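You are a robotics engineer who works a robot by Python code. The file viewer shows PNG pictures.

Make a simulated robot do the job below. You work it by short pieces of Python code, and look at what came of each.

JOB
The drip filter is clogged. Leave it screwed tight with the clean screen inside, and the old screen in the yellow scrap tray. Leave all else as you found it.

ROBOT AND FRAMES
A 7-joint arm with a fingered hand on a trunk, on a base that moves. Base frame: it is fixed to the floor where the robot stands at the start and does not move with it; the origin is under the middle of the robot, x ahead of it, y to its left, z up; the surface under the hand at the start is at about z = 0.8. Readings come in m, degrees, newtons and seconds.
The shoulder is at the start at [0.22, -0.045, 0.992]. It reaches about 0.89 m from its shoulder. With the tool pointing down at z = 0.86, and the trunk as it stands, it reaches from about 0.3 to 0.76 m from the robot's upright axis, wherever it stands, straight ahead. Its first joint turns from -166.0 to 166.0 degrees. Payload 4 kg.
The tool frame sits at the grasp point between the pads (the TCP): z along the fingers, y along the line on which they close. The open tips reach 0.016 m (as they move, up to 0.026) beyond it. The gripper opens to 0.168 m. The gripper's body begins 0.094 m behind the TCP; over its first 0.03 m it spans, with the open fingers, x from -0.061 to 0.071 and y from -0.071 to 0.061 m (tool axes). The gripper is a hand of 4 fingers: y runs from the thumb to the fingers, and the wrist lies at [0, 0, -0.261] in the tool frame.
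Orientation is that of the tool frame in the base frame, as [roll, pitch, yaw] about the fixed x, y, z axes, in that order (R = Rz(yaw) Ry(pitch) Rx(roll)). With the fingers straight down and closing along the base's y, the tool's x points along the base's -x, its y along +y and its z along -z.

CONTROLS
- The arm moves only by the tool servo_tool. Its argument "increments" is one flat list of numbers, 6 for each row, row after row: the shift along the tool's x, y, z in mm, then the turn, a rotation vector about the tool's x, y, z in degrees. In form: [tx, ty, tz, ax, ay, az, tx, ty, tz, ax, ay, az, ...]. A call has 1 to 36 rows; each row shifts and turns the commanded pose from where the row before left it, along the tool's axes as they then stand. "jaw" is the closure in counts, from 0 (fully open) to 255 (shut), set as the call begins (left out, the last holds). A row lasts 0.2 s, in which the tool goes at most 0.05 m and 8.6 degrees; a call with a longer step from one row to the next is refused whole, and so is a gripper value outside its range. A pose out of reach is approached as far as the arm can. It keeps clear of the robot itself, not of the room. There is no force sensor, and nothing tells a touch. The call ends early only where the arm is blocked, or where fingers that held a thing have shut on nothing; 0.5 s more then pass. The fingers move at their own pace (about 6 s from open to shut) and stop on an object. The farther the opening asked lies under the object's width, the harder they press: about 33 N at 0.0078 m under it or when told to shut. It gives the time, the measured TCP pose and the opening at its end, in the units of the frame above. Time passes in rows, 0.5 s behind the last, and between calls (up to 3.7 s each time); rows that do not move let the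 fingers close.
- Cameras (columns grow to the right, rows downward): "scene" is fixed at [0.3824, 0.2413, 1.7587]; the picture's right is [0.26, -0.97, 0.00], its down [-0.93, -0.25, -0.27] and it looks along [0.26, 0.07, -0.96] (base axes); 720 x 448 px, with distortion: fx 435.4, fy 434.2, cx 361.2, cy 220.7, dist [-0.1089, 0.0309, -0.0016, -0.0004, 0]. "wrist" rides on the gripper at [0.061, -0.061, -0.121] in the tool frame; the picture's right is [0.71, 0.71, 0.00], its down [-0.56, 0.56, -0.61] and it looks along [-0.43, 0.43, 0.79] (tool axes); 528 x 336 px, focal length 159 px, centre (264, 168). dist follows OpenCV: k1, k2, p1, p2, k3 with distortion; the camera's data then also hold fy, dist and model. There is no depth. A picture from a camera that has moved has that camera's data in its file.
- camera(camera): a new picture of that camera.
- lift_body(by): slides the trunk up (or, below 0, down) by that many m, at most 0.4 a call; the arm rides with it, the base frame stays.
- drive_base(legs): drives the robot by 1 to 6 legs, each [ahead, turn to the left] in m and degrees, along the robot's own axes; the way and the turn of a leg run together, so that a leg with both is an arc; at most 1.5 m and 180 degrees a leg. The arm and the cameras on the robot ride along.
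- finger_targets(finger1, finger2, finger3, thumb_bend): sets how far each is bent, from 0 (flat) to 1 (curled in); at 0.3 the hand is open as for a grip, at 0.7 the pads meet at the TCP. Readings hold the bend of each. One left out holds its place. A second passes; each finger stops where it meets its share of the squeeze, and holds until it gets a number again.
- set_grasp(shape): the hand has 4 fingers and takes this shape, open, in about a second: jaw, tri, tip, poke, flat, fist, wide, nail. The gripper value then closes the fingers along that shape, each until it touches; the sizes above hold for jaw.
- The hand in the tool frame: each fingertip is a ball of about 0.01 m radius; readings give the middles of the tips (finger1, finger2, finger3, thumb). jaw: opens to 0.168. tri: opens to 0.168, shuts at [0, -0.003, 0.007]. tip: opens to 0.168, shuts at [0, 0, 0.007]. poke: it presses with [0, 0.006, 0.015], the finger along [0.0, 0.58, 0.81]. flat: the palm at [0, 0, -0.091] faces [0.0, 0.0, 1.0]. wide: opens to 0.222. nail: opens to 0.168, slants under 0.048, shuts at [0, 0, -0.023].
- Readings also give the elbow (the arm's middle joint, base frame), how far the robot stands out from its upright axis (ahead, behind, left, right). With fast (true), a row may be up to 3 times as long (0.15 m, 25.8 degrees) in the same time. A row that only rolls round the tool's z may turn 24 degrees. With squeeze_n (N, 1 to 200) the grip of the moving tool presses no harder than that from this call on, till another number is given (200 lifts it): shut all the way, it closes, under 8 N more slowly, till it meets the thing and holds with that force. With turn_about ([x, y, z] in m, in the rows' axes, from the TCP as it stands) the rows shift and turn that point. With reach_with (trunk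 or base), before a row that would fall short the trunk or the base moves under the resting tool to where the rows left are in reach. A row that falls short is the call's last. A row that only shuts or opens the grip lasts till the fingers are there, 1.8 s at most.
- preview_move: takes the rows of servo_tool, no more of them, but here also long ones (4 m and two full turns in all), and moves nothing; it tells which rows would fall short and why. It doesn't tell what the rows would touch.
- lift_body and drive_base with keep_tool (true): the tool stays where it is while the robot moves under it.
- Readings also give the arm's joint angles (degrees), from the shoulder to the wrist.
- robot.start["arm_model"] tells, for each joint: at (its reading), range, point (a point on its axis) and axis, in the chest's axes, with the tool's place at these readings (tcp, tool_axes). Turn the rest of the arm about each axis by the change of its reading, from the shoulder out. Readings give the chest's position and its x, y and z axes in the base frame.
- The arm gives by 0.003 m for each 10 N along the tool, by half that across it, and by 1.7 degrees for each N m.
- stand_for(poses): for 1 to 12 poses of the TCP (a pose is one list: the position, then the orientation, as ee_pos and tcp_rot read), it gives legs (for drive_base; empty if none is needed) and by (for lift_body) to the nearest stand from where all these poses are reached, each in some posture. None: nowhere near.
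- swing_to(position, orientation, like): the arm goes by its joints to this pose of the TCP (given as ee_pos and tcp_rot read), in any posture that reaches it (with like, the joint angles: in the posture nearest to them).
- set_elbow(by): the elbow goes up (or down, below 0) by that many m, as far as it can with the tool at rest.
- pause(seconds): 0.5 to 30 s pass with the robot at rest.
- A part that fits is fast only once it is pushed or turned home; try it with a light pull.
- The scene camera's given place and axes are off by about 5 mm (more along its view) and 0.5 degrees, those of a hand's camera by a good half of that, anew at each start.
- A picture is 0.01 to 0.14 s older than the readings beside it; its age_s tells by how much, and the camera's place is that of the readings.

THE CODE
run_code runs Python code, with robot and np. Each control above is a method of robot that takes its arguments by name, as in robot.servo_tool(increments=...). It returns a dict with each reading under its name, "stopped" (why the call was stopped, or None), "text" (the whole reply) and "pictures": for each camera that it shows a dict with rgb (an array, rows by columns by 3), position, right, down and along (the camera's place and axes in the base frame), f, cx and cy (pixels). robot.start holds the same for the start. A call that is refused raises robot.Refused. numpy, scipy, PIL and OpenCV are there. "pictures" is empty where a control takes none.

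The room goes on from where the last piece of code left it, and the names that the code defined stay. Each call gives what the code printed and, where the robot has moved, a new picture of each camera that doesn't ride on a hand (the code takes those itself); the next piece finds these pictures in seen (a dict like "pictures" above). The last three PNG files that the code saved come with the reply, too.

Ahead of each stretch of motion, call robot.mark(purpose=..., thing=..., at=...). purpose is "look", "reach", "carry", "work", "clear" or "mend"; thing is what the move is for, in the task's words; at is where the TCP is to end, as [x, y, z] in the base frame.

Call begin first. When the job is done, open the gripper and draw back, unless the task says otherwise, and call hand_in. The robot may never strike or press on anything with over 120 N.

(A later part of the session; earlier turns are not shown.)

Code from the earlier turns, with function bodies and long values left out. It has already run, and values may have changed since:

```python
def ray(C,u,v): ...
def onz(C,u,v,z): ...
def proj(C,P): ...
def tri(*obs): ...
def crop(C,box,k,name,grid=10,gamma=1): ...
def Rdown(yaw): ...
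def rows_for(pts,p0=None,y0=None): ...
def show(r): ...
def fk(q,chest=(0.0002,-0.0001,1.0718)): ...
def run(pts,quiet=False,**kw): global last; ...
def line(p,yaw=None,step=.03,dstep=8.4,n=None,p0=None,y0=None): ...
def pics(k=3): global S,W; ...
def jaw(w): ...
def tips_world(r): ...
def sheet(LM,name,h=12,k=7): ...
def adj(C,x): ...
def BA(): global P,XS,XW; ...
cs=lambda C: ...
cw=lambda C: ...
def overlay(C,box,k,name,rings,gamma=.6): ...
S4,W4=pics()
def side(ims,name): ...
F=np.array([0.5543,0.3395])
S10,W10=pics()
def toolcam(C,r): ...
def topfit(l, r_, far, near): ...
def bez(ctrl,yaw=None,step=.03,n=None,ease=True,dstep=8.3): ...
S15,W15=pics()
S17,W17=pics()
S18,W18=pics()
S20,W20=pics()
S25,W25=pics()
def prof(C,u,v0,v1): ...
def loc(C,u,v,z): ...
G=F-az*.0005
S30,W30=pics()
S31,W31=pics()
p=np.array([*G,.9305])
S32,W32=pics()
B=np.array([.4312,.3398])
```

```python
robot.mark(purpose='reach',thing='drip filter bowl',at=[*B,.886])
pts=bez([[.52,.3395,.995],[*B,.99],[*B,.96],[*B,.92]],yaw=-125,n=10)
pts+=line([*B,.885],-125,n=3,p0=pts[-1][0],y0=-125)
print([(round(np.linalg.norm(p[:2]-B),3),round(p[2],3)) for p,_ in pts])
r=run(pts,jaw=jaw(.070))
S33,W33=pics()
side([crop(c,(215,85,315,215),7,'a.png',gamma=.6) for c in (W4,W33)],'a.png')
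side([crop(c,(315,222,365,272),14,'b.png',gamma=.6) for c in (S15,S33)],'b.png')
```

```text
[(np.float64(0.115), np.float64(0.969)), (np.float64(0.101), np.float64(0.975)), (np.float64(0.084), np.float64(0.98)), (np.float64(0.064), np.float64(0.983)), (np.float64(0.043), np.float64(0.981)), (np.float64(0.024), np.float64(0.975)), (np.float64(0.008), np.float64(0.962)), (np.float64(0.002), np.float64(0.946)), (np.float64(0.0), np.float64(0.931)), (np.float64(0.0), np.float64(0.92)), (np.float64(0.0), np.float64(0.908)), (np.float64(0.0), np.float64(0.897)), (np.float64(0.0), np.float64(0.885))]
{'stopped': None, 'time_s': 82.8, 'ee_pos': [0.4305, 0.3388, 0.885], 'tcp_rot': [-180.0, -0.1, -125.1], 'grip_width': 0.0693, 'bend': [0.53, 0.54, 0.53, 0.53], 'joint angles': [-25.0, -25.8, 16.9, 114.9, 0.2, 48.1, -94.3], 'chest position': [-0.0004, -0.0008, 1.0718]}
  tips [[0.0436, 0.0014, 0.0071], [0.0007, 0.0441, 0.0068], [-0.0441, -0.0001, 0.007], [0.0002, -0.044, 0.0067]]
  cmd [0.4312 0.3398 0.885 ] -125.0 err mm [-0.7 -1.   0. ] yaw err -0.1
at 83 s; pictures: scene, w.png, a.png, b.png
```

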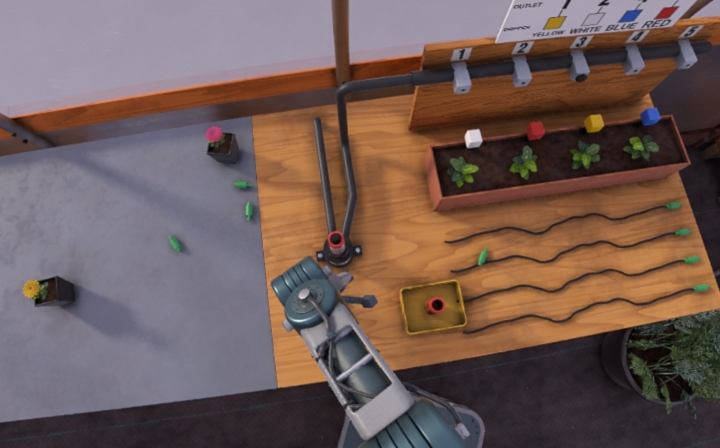

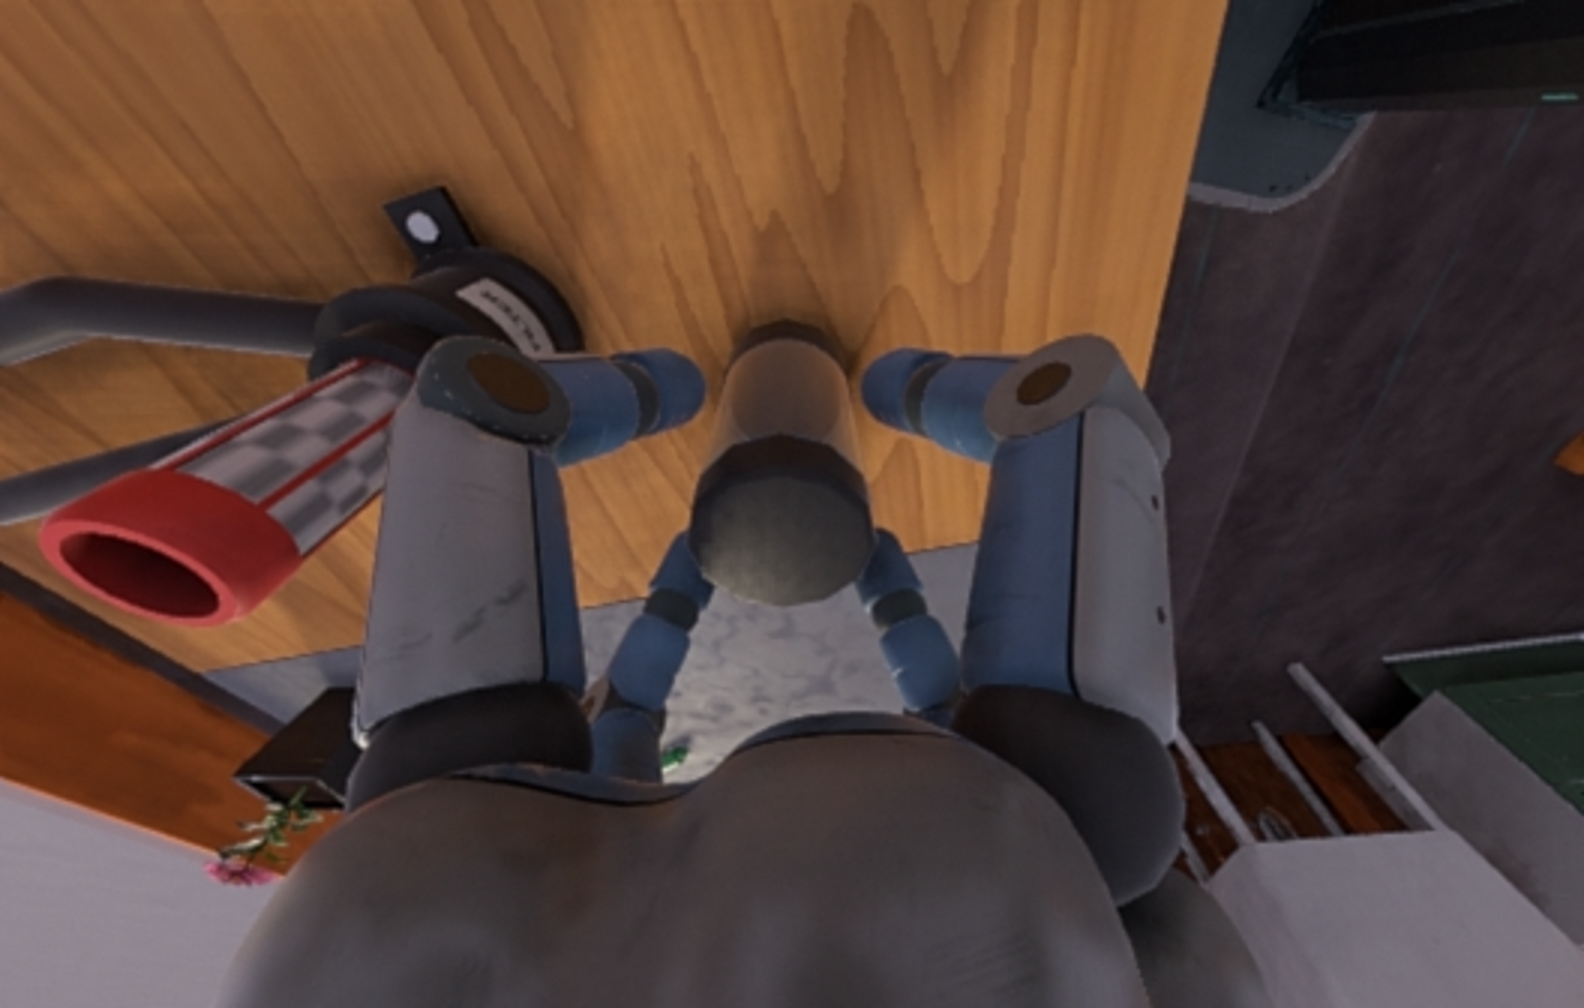

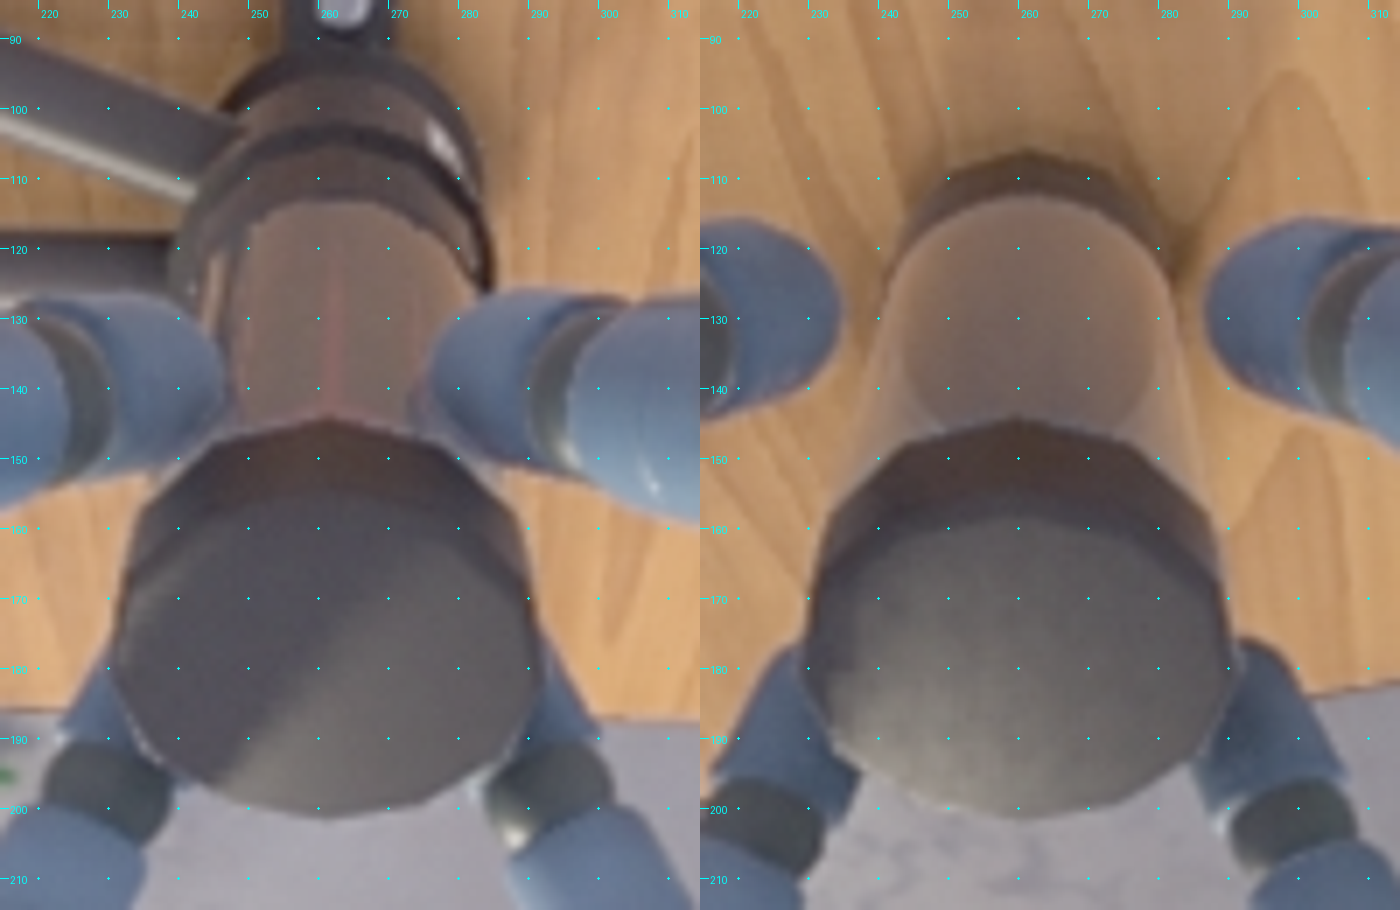

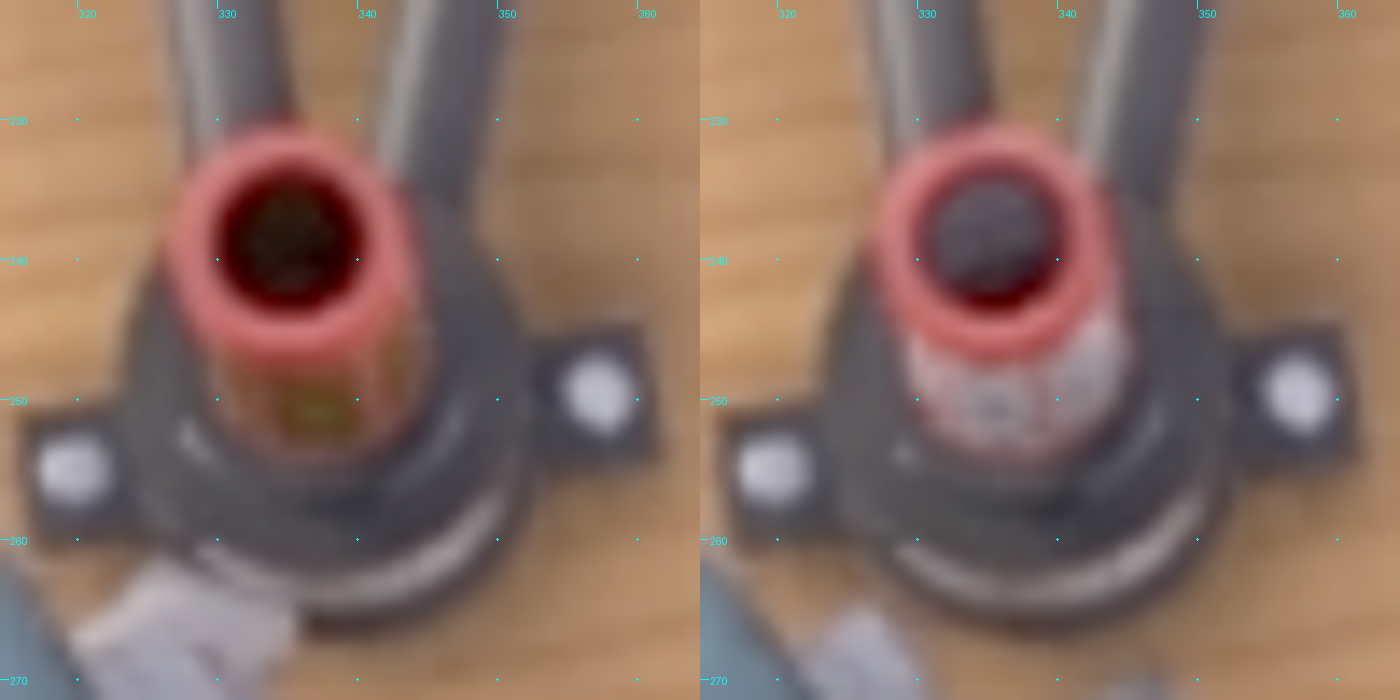

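```python
B2=B+[.0008,.0002]
r=run([(np.array([*B2,.885]),-125)],jaw=255)
S34,W34=pics()
assert .044<r['grip_width']<.052
robot.mark(purpose='carry',thing='drip filter bowl over the clean screen',at=[*F,.952])
pts=bez([[*B2,1.03],[*B2,1.09],[*F,1.09],[*F,1.04]],yaw=-35,n=14)
print([(round(np.linalg.norm(p[:2]-F),3),round(p[2],3)) for p,_ in pts])
r=run(pts)
S35,W35=pics()
side([crop(c,(220,70,305,210),7,'a.png',gamma=.6) for c in (W34,W35)],'a.png')
```

```text
{'stopped': None, 'time_s': 84.4, 'ee_pos': [0.4311, 0.3399, 0.8862], 'tcp_rot': [-180.0, -0.1, -125.1], 'grip_width': 0.047, 'bend': [0.59, 0.59, 0.6, 0.59], 'joint angles': [-25.0, -25.8, 17.1, 114.7, 0.2, 48.2, -94.3], 'chest position': [-0.0003, -0.0007, 1.0718]}
  tips [[0.0318, 0.0007, 0.0059], [0.0001, 0.0319, 0.0057], [-0.031, 0.0002, 0.0059], [-0.0003, -0.0309, 0.0066]]
  cmd [0.432 0.34  0.885] -125 err mm [-0.9 -0.1  1.2] yaw err -0.1
[(np.float64(0.122), np.float64(0.897)), (np.float64(0.122), np.float64(0.913)), (np.float64(0.122), np.float64(0.933)), (np.float64(0.121), np.float64(0.954)), (np.float64(0.119), np.float64(0.978)), (np.float64(0.115), np.float64(1.003)), (np.float64(0.108), np.float64(1.027)), (np.float64(0.095), np.float64(1.049)), (np.float64(0.076), np.float64(1.064)), (np.float64(0.053), np.float64(1.071)), (np.float64(0.032), np.float64(1.07)), (np.float64(0.014), np.float64(1.063)), (np.float64(0.003), np.float64(1.052)), (np.float64(0.0), np.float64(1.04))]
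{'stopped': None, 'time_s': 87.9, 'ee_pos': [0.5555, 0.3397, 1.0387], 'tcp_rot': [-179.9, 0.0, -34.9], 'grip_width': 0.0469, 'bend': [0.59, 0.59, 0.6, 0.59], 'joint angles': [-6.3, -34.5, 34.5, 55.9, -21.6, 89.5, -172.7], 'chest position': [-0.0004, -0.0005, 1.0718]}
  tips [[0.0318, 0.0007, 0.0059], [0.0001, 0.0319, 0.0057], [-0.031, 0.0002, 0.0059], [-0.0003, -0.0309, 0.0066]]
  cmd [0.5543 0.3395 1.04  ] -35.0 err mm [ 1.2  0.2 -1.3] yaw err 0.1
at 88 s; pictures: scene, w.png, a.png
```

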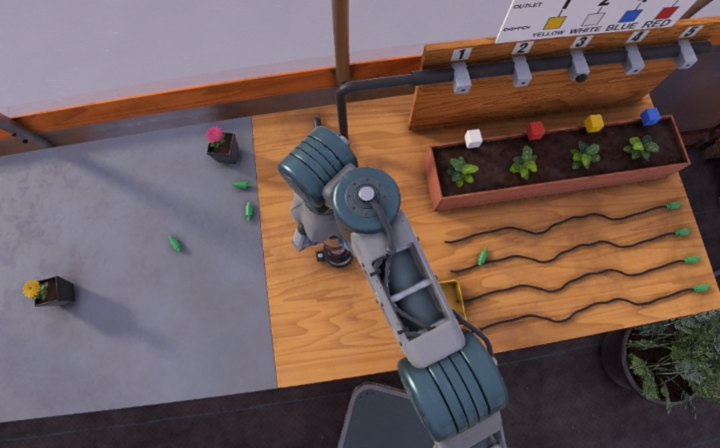

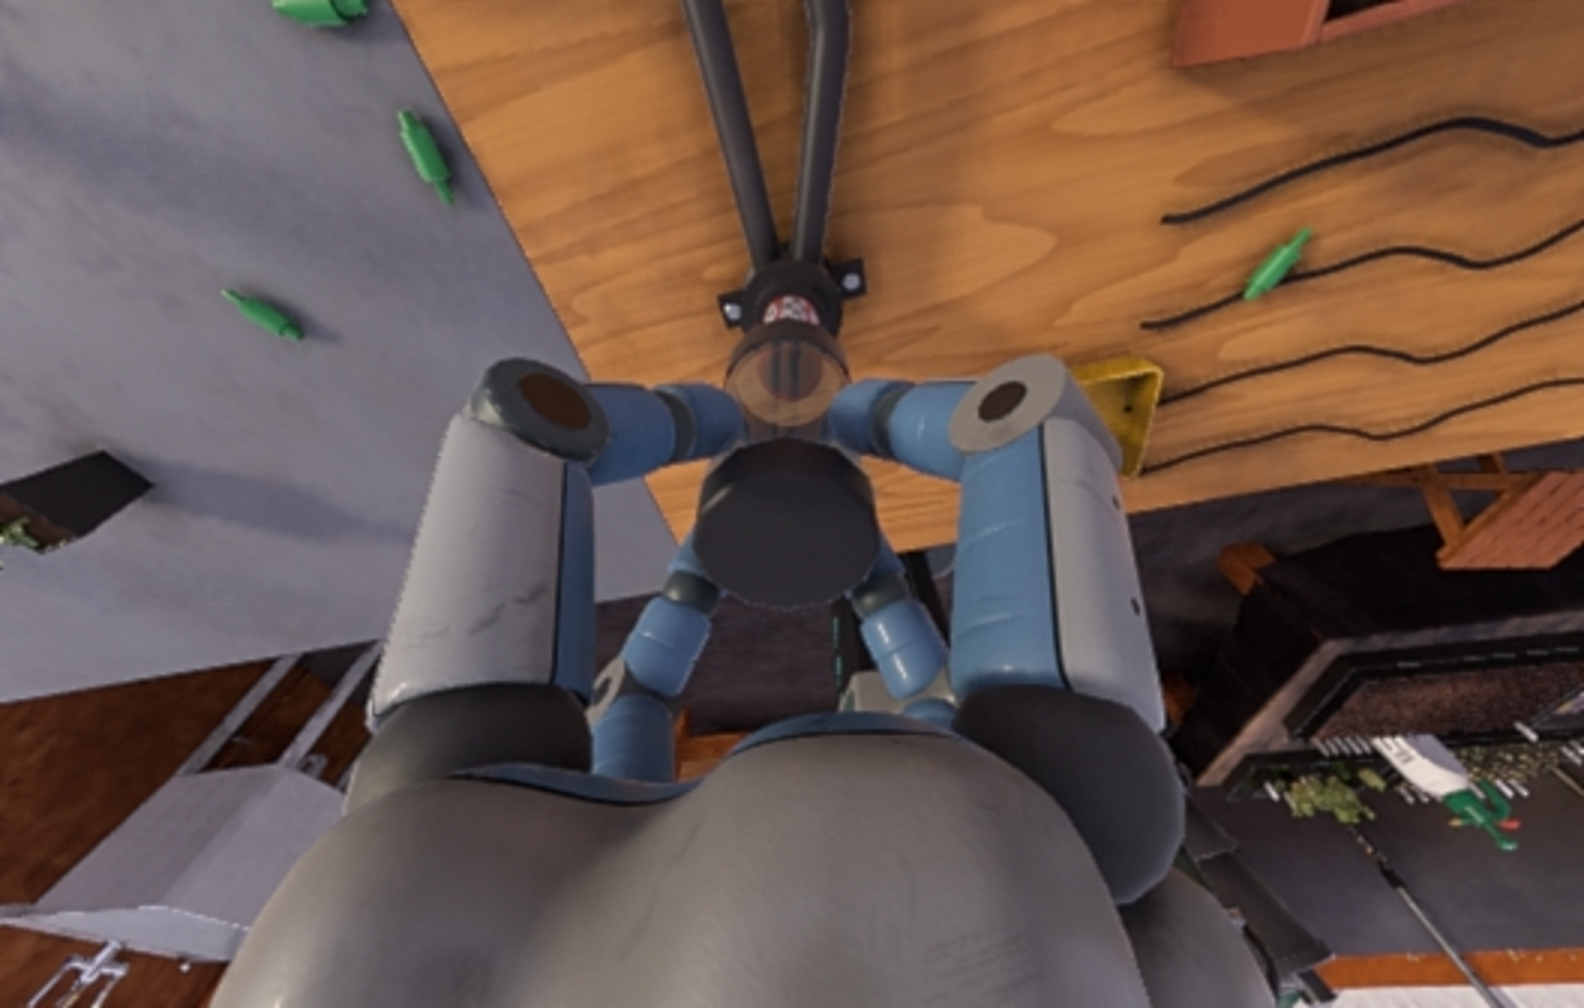

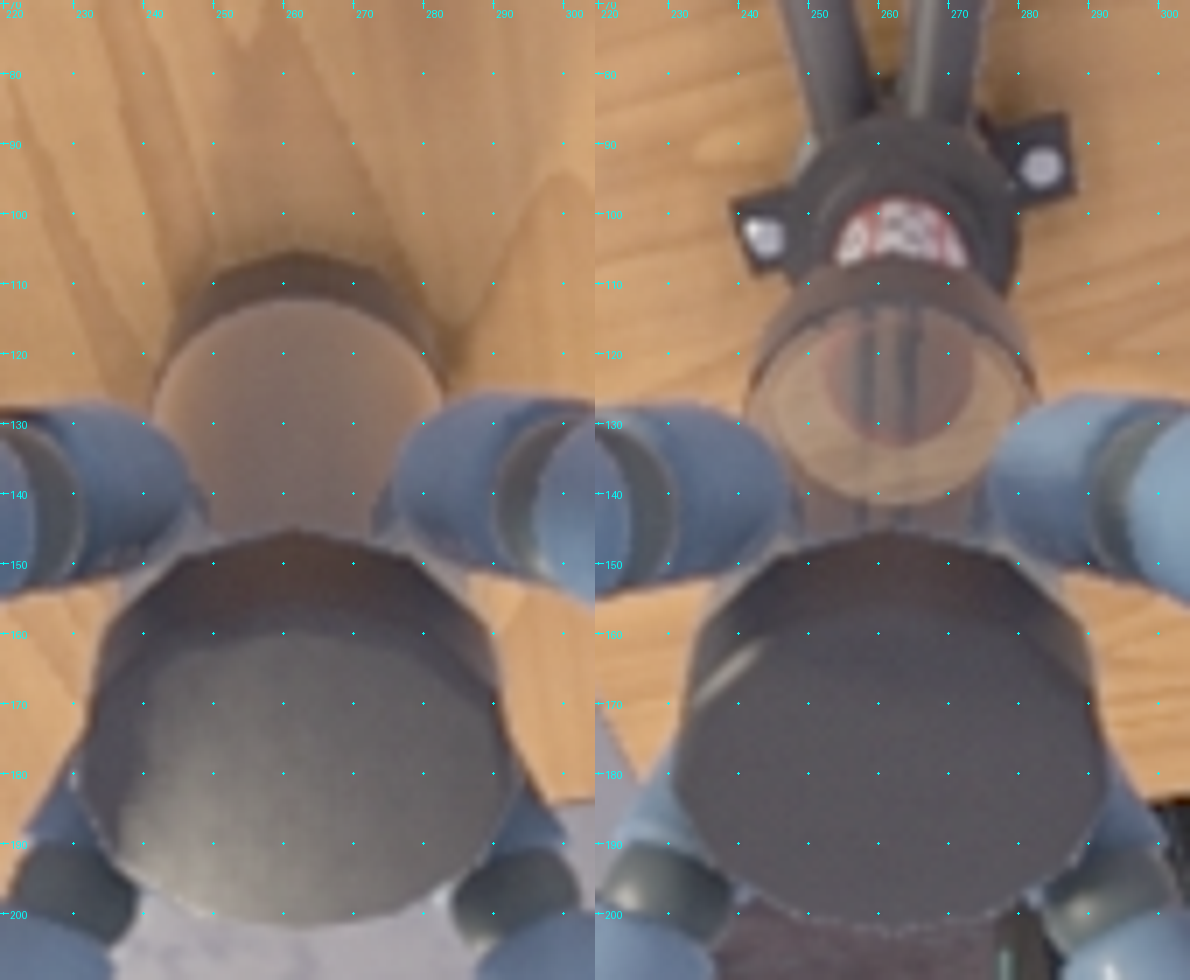

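```python
r=run(bez([[*F,.961]],n=7))
S36,W36=pics()
side([crop(c,(220,70,305,210),7,'a.png',gamma=.55) for c in (W10,W36)],'a.png')
```

```text
{'stopped': None, 'time_s': 89.9, 'ee_pos': [0.555, 0.3384, 0.9636], 'tcp_rot': [-179.9, 0.0, -35.0], 'grip_width': 0.0473, 'bend': [0.59, 0.59, 0.6, 0.59], 'joint angles': [15.1, -58.0, 56.0, 34.2, -42.5, 89.8, -149.5], 'chest position': [-0.0004, -0.0006, 1.0723]}
  tips [[0.0318, 0.0007, 0.0059], [0.0001, 0.0319, 0.0057], [-0.031, 0.0002, 0.0059], [-0.0003, -0.0309, 0.0066]]
  cmd [0.5543 0.3395 0.961 ] -35.0 err mm [ 0.7 -1.1  2.6] yaw err 0.0
at 90 s; pictures: scene, w.png, a.png
```

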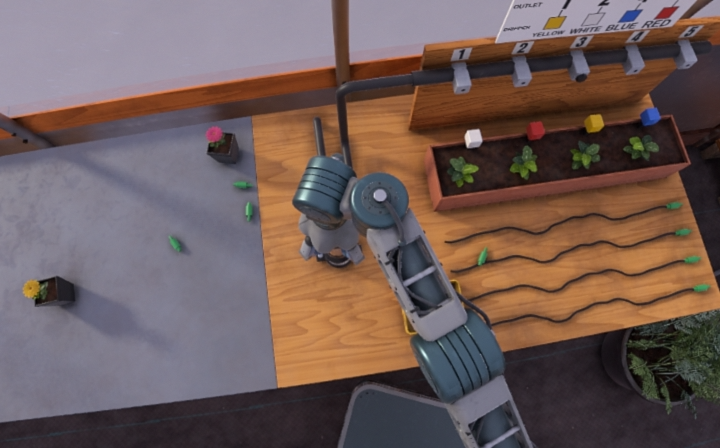

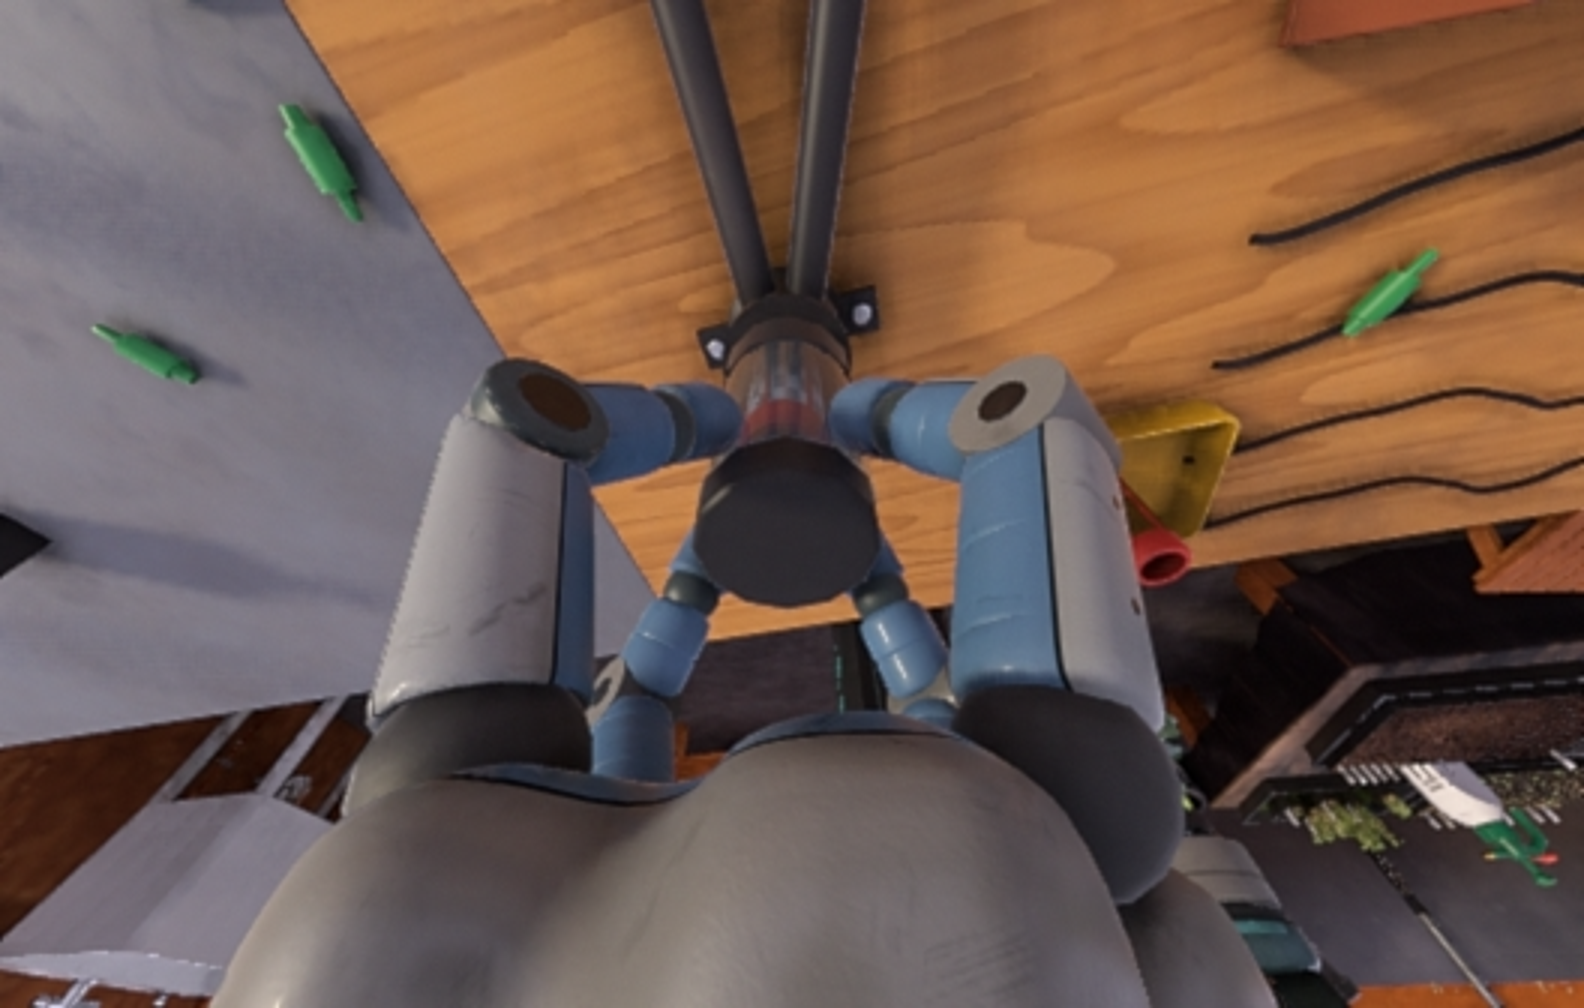

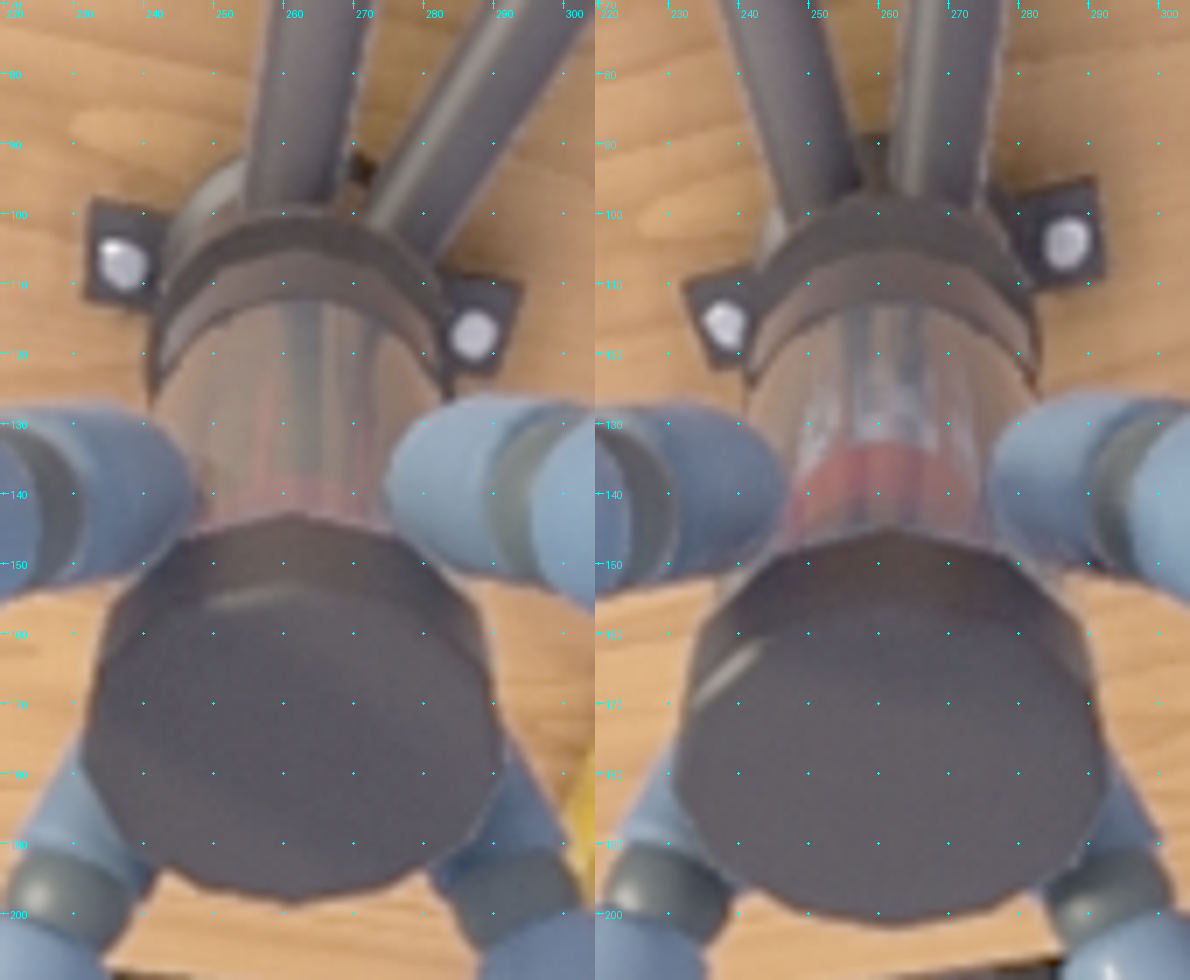

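```python
G=F+[0,.0003]
r=run(line([*G,.946],n=5))
S37,W37=pics()
side([crop(c,(220,70,305,210),7,'a.png',gamma=.55) for c in (W10,W37)],'a.png')
```

```text
{'stopped': None, 'time_s': 91.4, 'ee_pos': [0.5527, 0.3401, 0.9496], 'tcp_rot': [-180.0, 0.0, -34.9], 'grip_width': 0.0471, 'bend': [0.59, 0.6, 0.6, 0.59], 'joint angles': [16.9, -60.2, 59.2, 30.9, -43.4, 89.8, -148.3], 'chest position': [-0.0007, -0.0007, 1.0724]}
  tips [[0.0318, 0.0007, 0.0059], [0.0001, 0.0319, 0.0057], [-0.031, 0.0002, 0.0059], [-0.0003, -0.0309, 0.0066]]
  cmd [0.5543 0.3398 0.946 ] -35.0 err mm [-1.6  0.3  3.6] yaw err 0.1
at 91 s; pictures: scene, w.png, a.png
```

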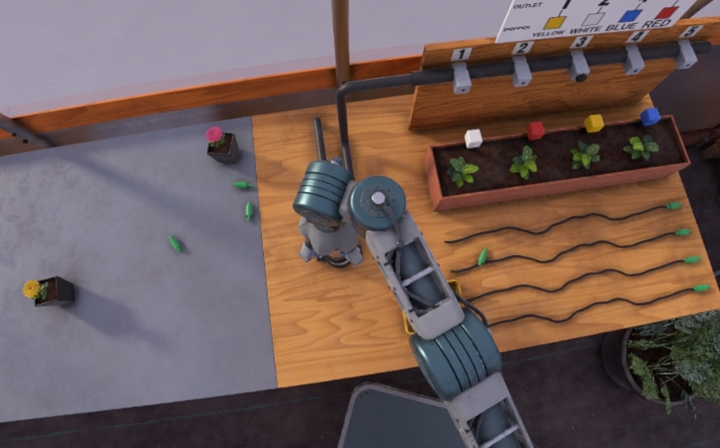

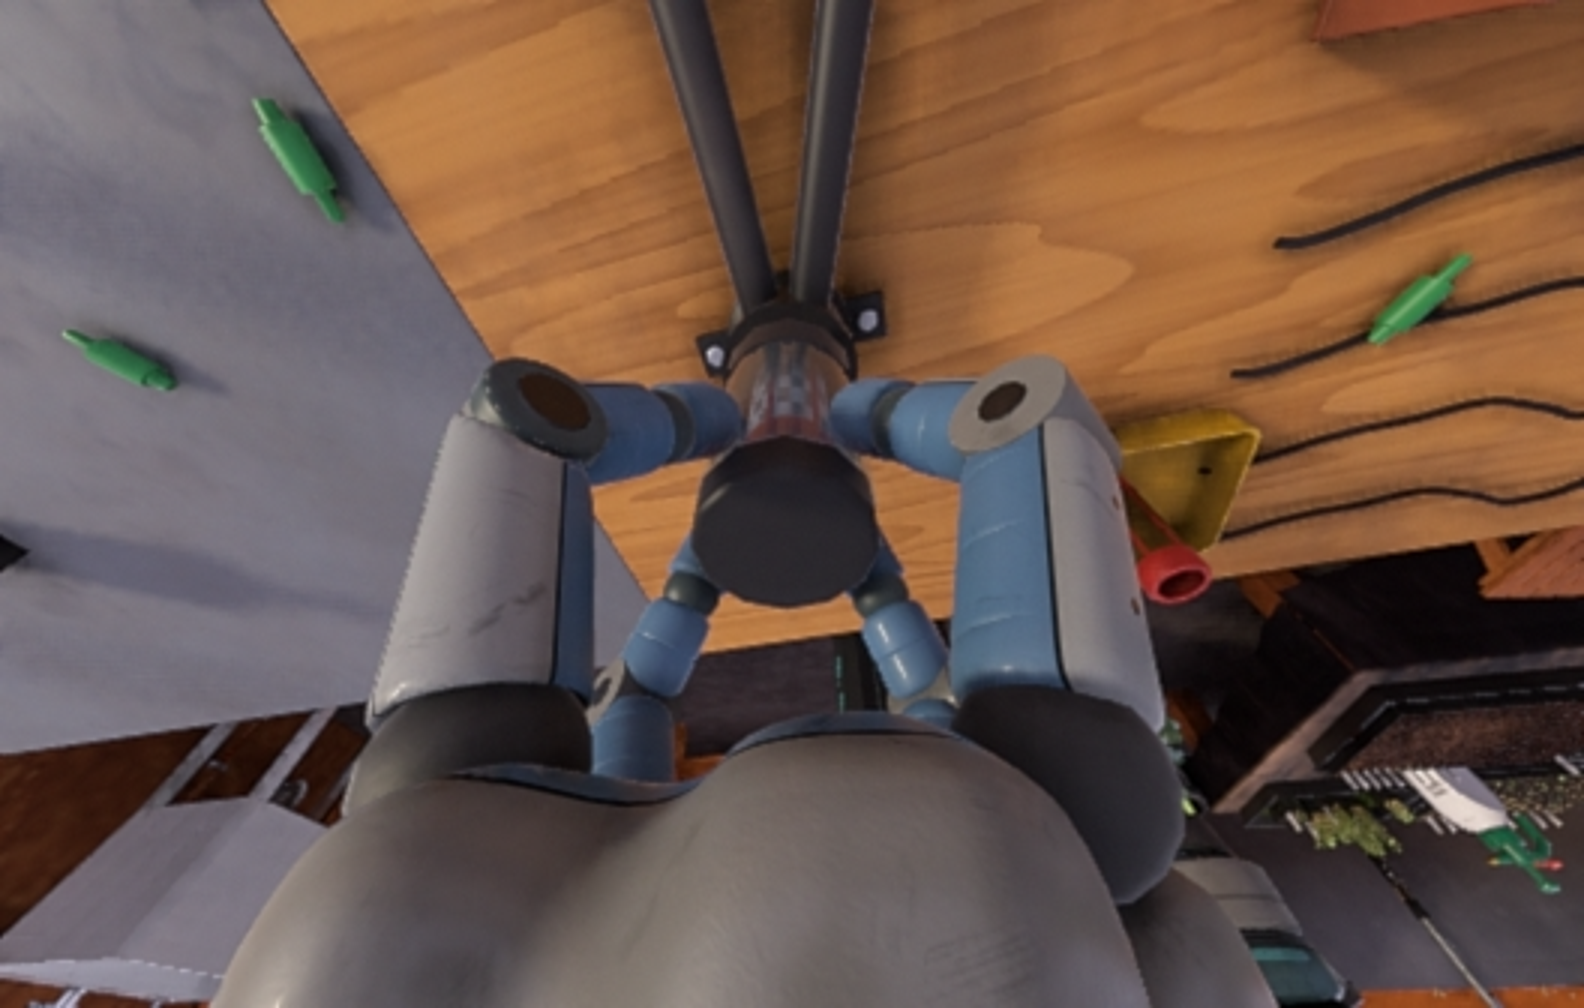

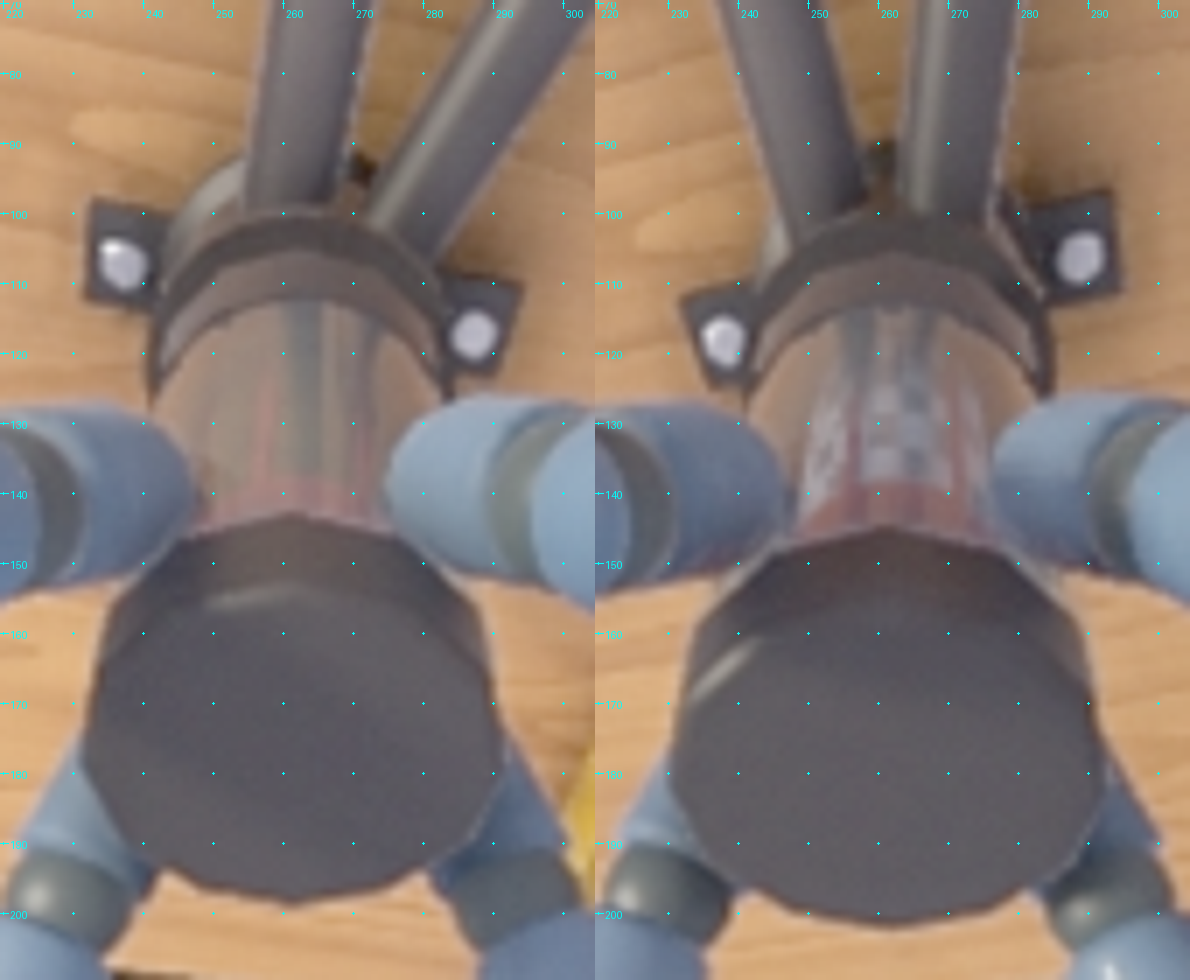

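```python
print(robot.preview_move(increments=rows_for([([*G,.944],-235)]+[([*G,.942],-235-k*20) for k in range(1,15)]))['text'])
robot.mark(purpose='work',thing='drip filter bowl (screw on)',at=[*F,.944])
r=run(line([*G,.9455],-65,n=3)+line([*G,.9437],-215,dstep=17,p0=[*G,.9455],y0=-65))
S38,W38=pics()
side([crop(c,(220,70,305,210),7,'a.png',gamma=.55) for c in (W37,W38)],'a.png')
```

```text
would fall short: row 15 (row 15: joint 5, 7 at its end (1 is at the shoulder); short by 0.002 m and 20.0 degrees; another posture of the arm reaches the last pose; with reach_with the robot looks for a place from which the rows are in reach)
fingertips at the last pose, as now bent (base frame): [[0.526, 0.326, 0.936], [0.542, 0.368, 0.936], [0.583, 0.353, 0.936], [0.568, 0.311, 0.936]]
{'stopped': None, 'time_s': 94.4, 'ee_pos': [0.5542, 0.3377, 0.9475], 'tcp_rot': [179.9, -0.2, 145.0], 'grip_width': 0.0476, 'bend': [0.59, 0.6, 0.6, 0.59], 'joint angles': [18.4, -67.3, 51.7, 44.8, -1.8, 83.5, -4.2], 'chest position': [-0.0008, -0.0011, 1.0718]}
  tips [[0.0318, 0.0007, 0.0059], [0.0001, 0.0319, 0.0057], [-0.031, 0.0002, 0.0059], [-0.0003, -0.0309, 0.0066]]
  cmd [0.5543 0.3398 0.9437] -215.0 err mm [-0.1 -2.1  3.8] yaw err 0.0
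at 94 s; pictures: scene, w.png, a.png
```

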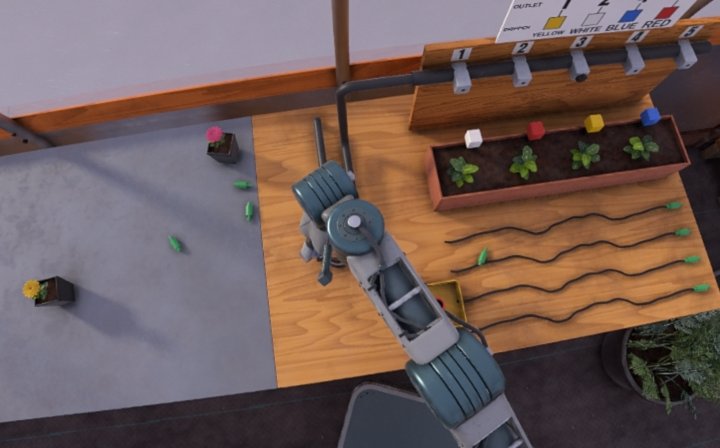

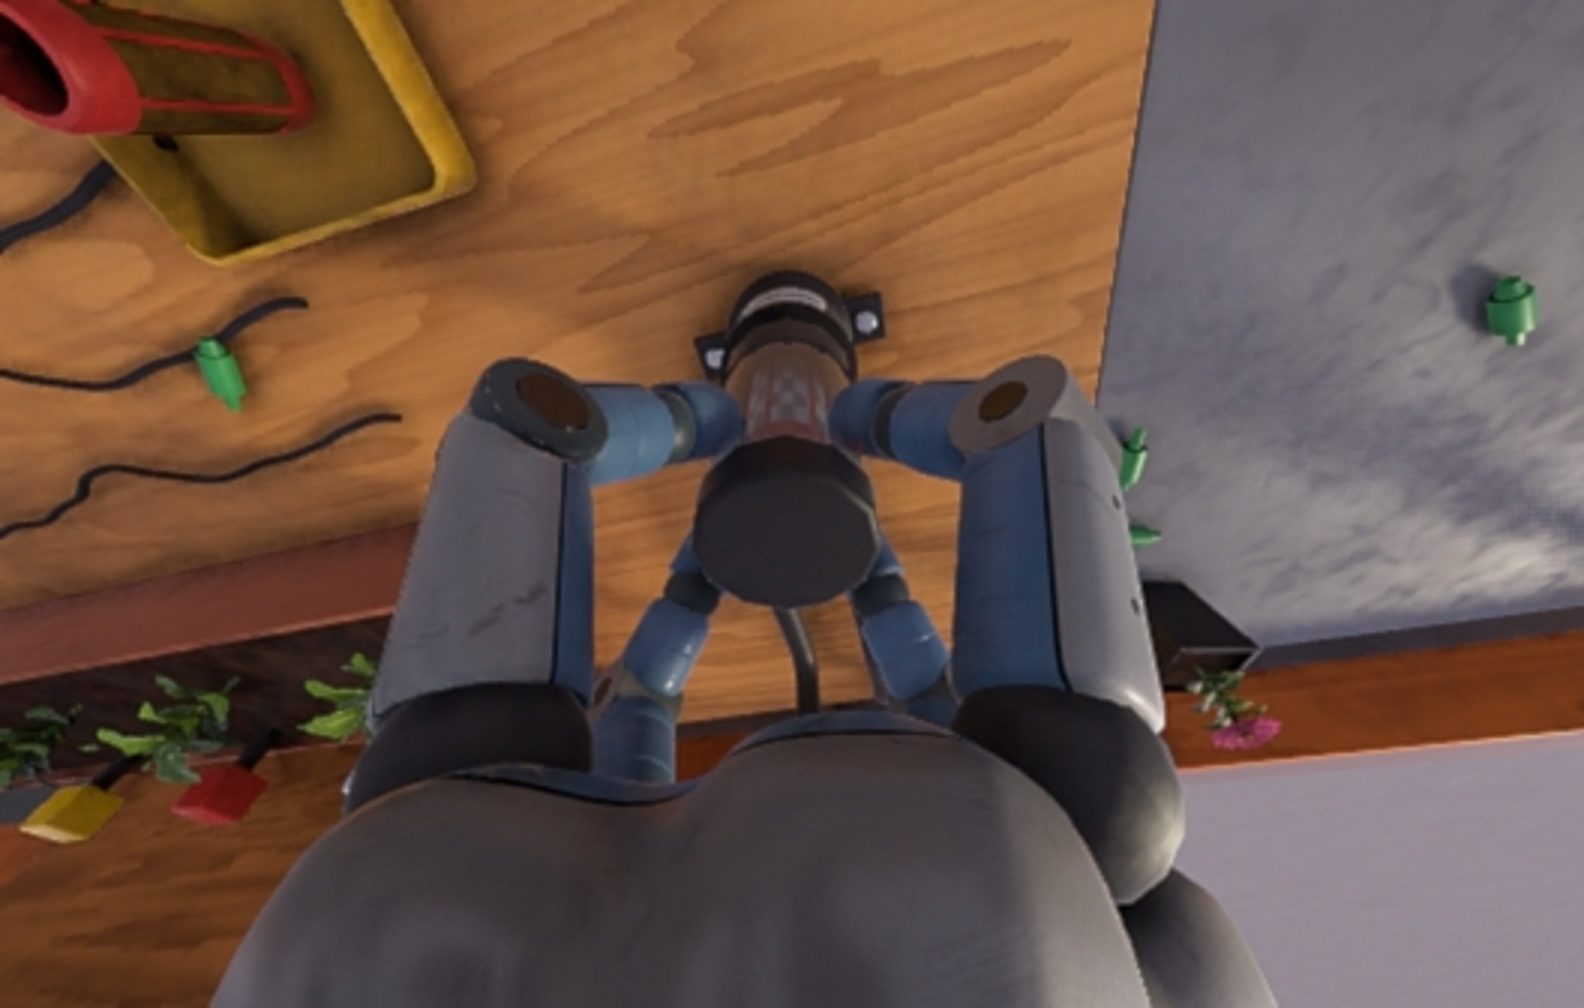

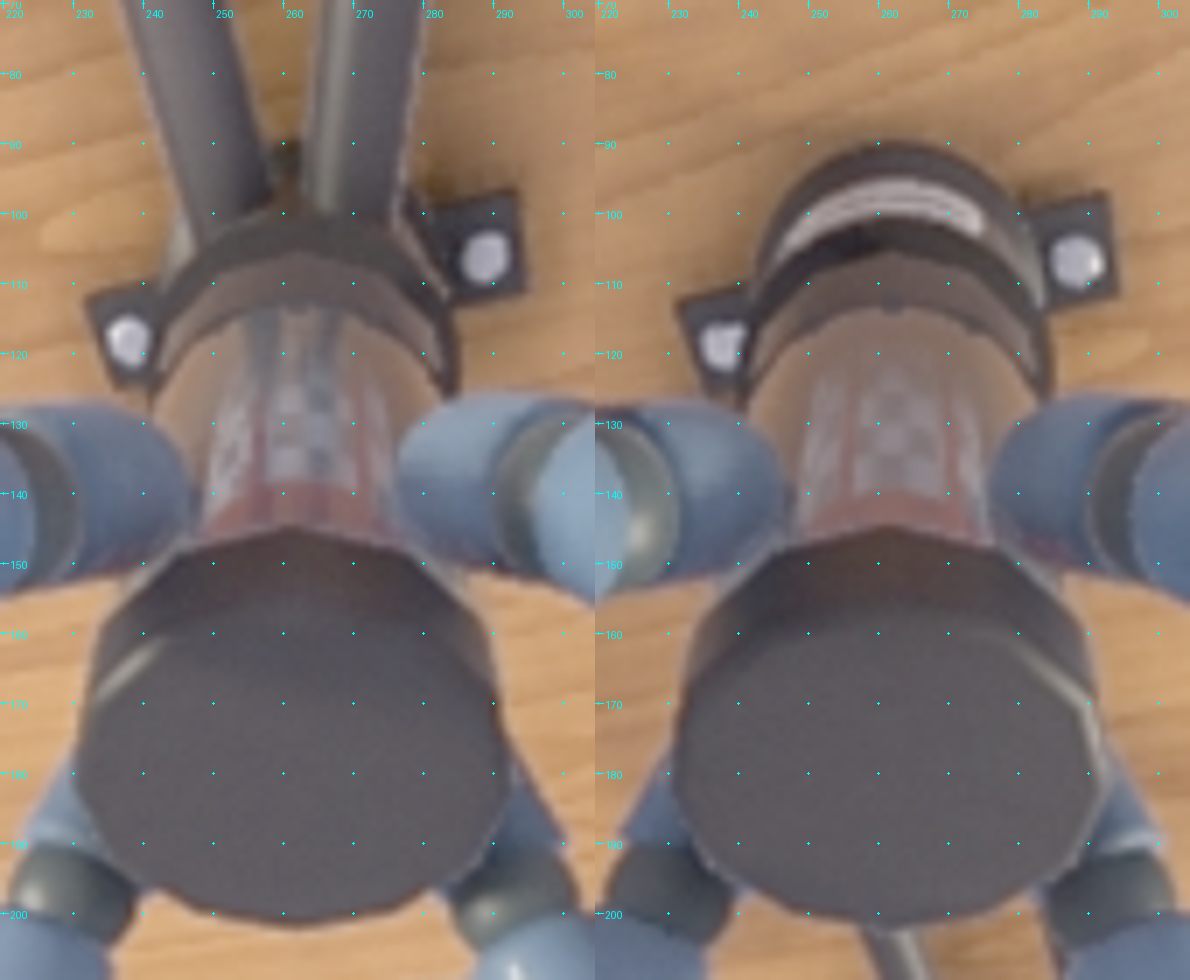

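```python
r=run(line([*G,.9425],-470,dstep=19))
S39,W39=pics();turned=435
side([crop(c,(220,70,305,210),7,'a.png',gamma=.55) for c in (W4,W39)],'a.png')
print(robot.preview_move(increments=rows_for([([*G,.942],-470+k*30) for k in range(1,17)]))['text'])
```

```text
{'stopped': None, 'time_s': 99.9, 'ee_pos': [0.5543, 0.3399, 0.9464], 'tcp_rot': [-179.8, 0.2, -109.7], 'grip_width': 0.0476, 'bend': [0.59, 0.6, 0.6, 0.59], 'joint angles': [-83.4, 56.4, 60.2, 29.5, 53.1, 90.0, 173.7], 'chest position': [-0.0003, 0.0001, 1.0702]}
  tips [[0.0318, 0.0007, 0.0059], [0.0001, 0.0319, 0.0057], [-0.031, 0.0002, 0.0059], [-0.0003, -0.0309, 0.0066]]
  cmd [0.5543 0.3398 0.9425] -470.0 err mm [0.  0.1 3.9] yaw err 0.3
would fall short: row 16 (row 16: joint 5, 7 at its end (1 is at the shoulder); short by 0.001 m and 10.0 degrees; another posture of the arm reaches the last pose; with reach_with the robot looks for a place from which the rows are in reach)
fingertips at the last pose, as now bent (base frame): [[0.587, 0.345, 0.936], [0.561, 0.308, 0.936], [0.525, 0.334, 0.936], [0.55, 0.37, 0.936]]
at 100 s; pictures: scene, w.png, a.png
```

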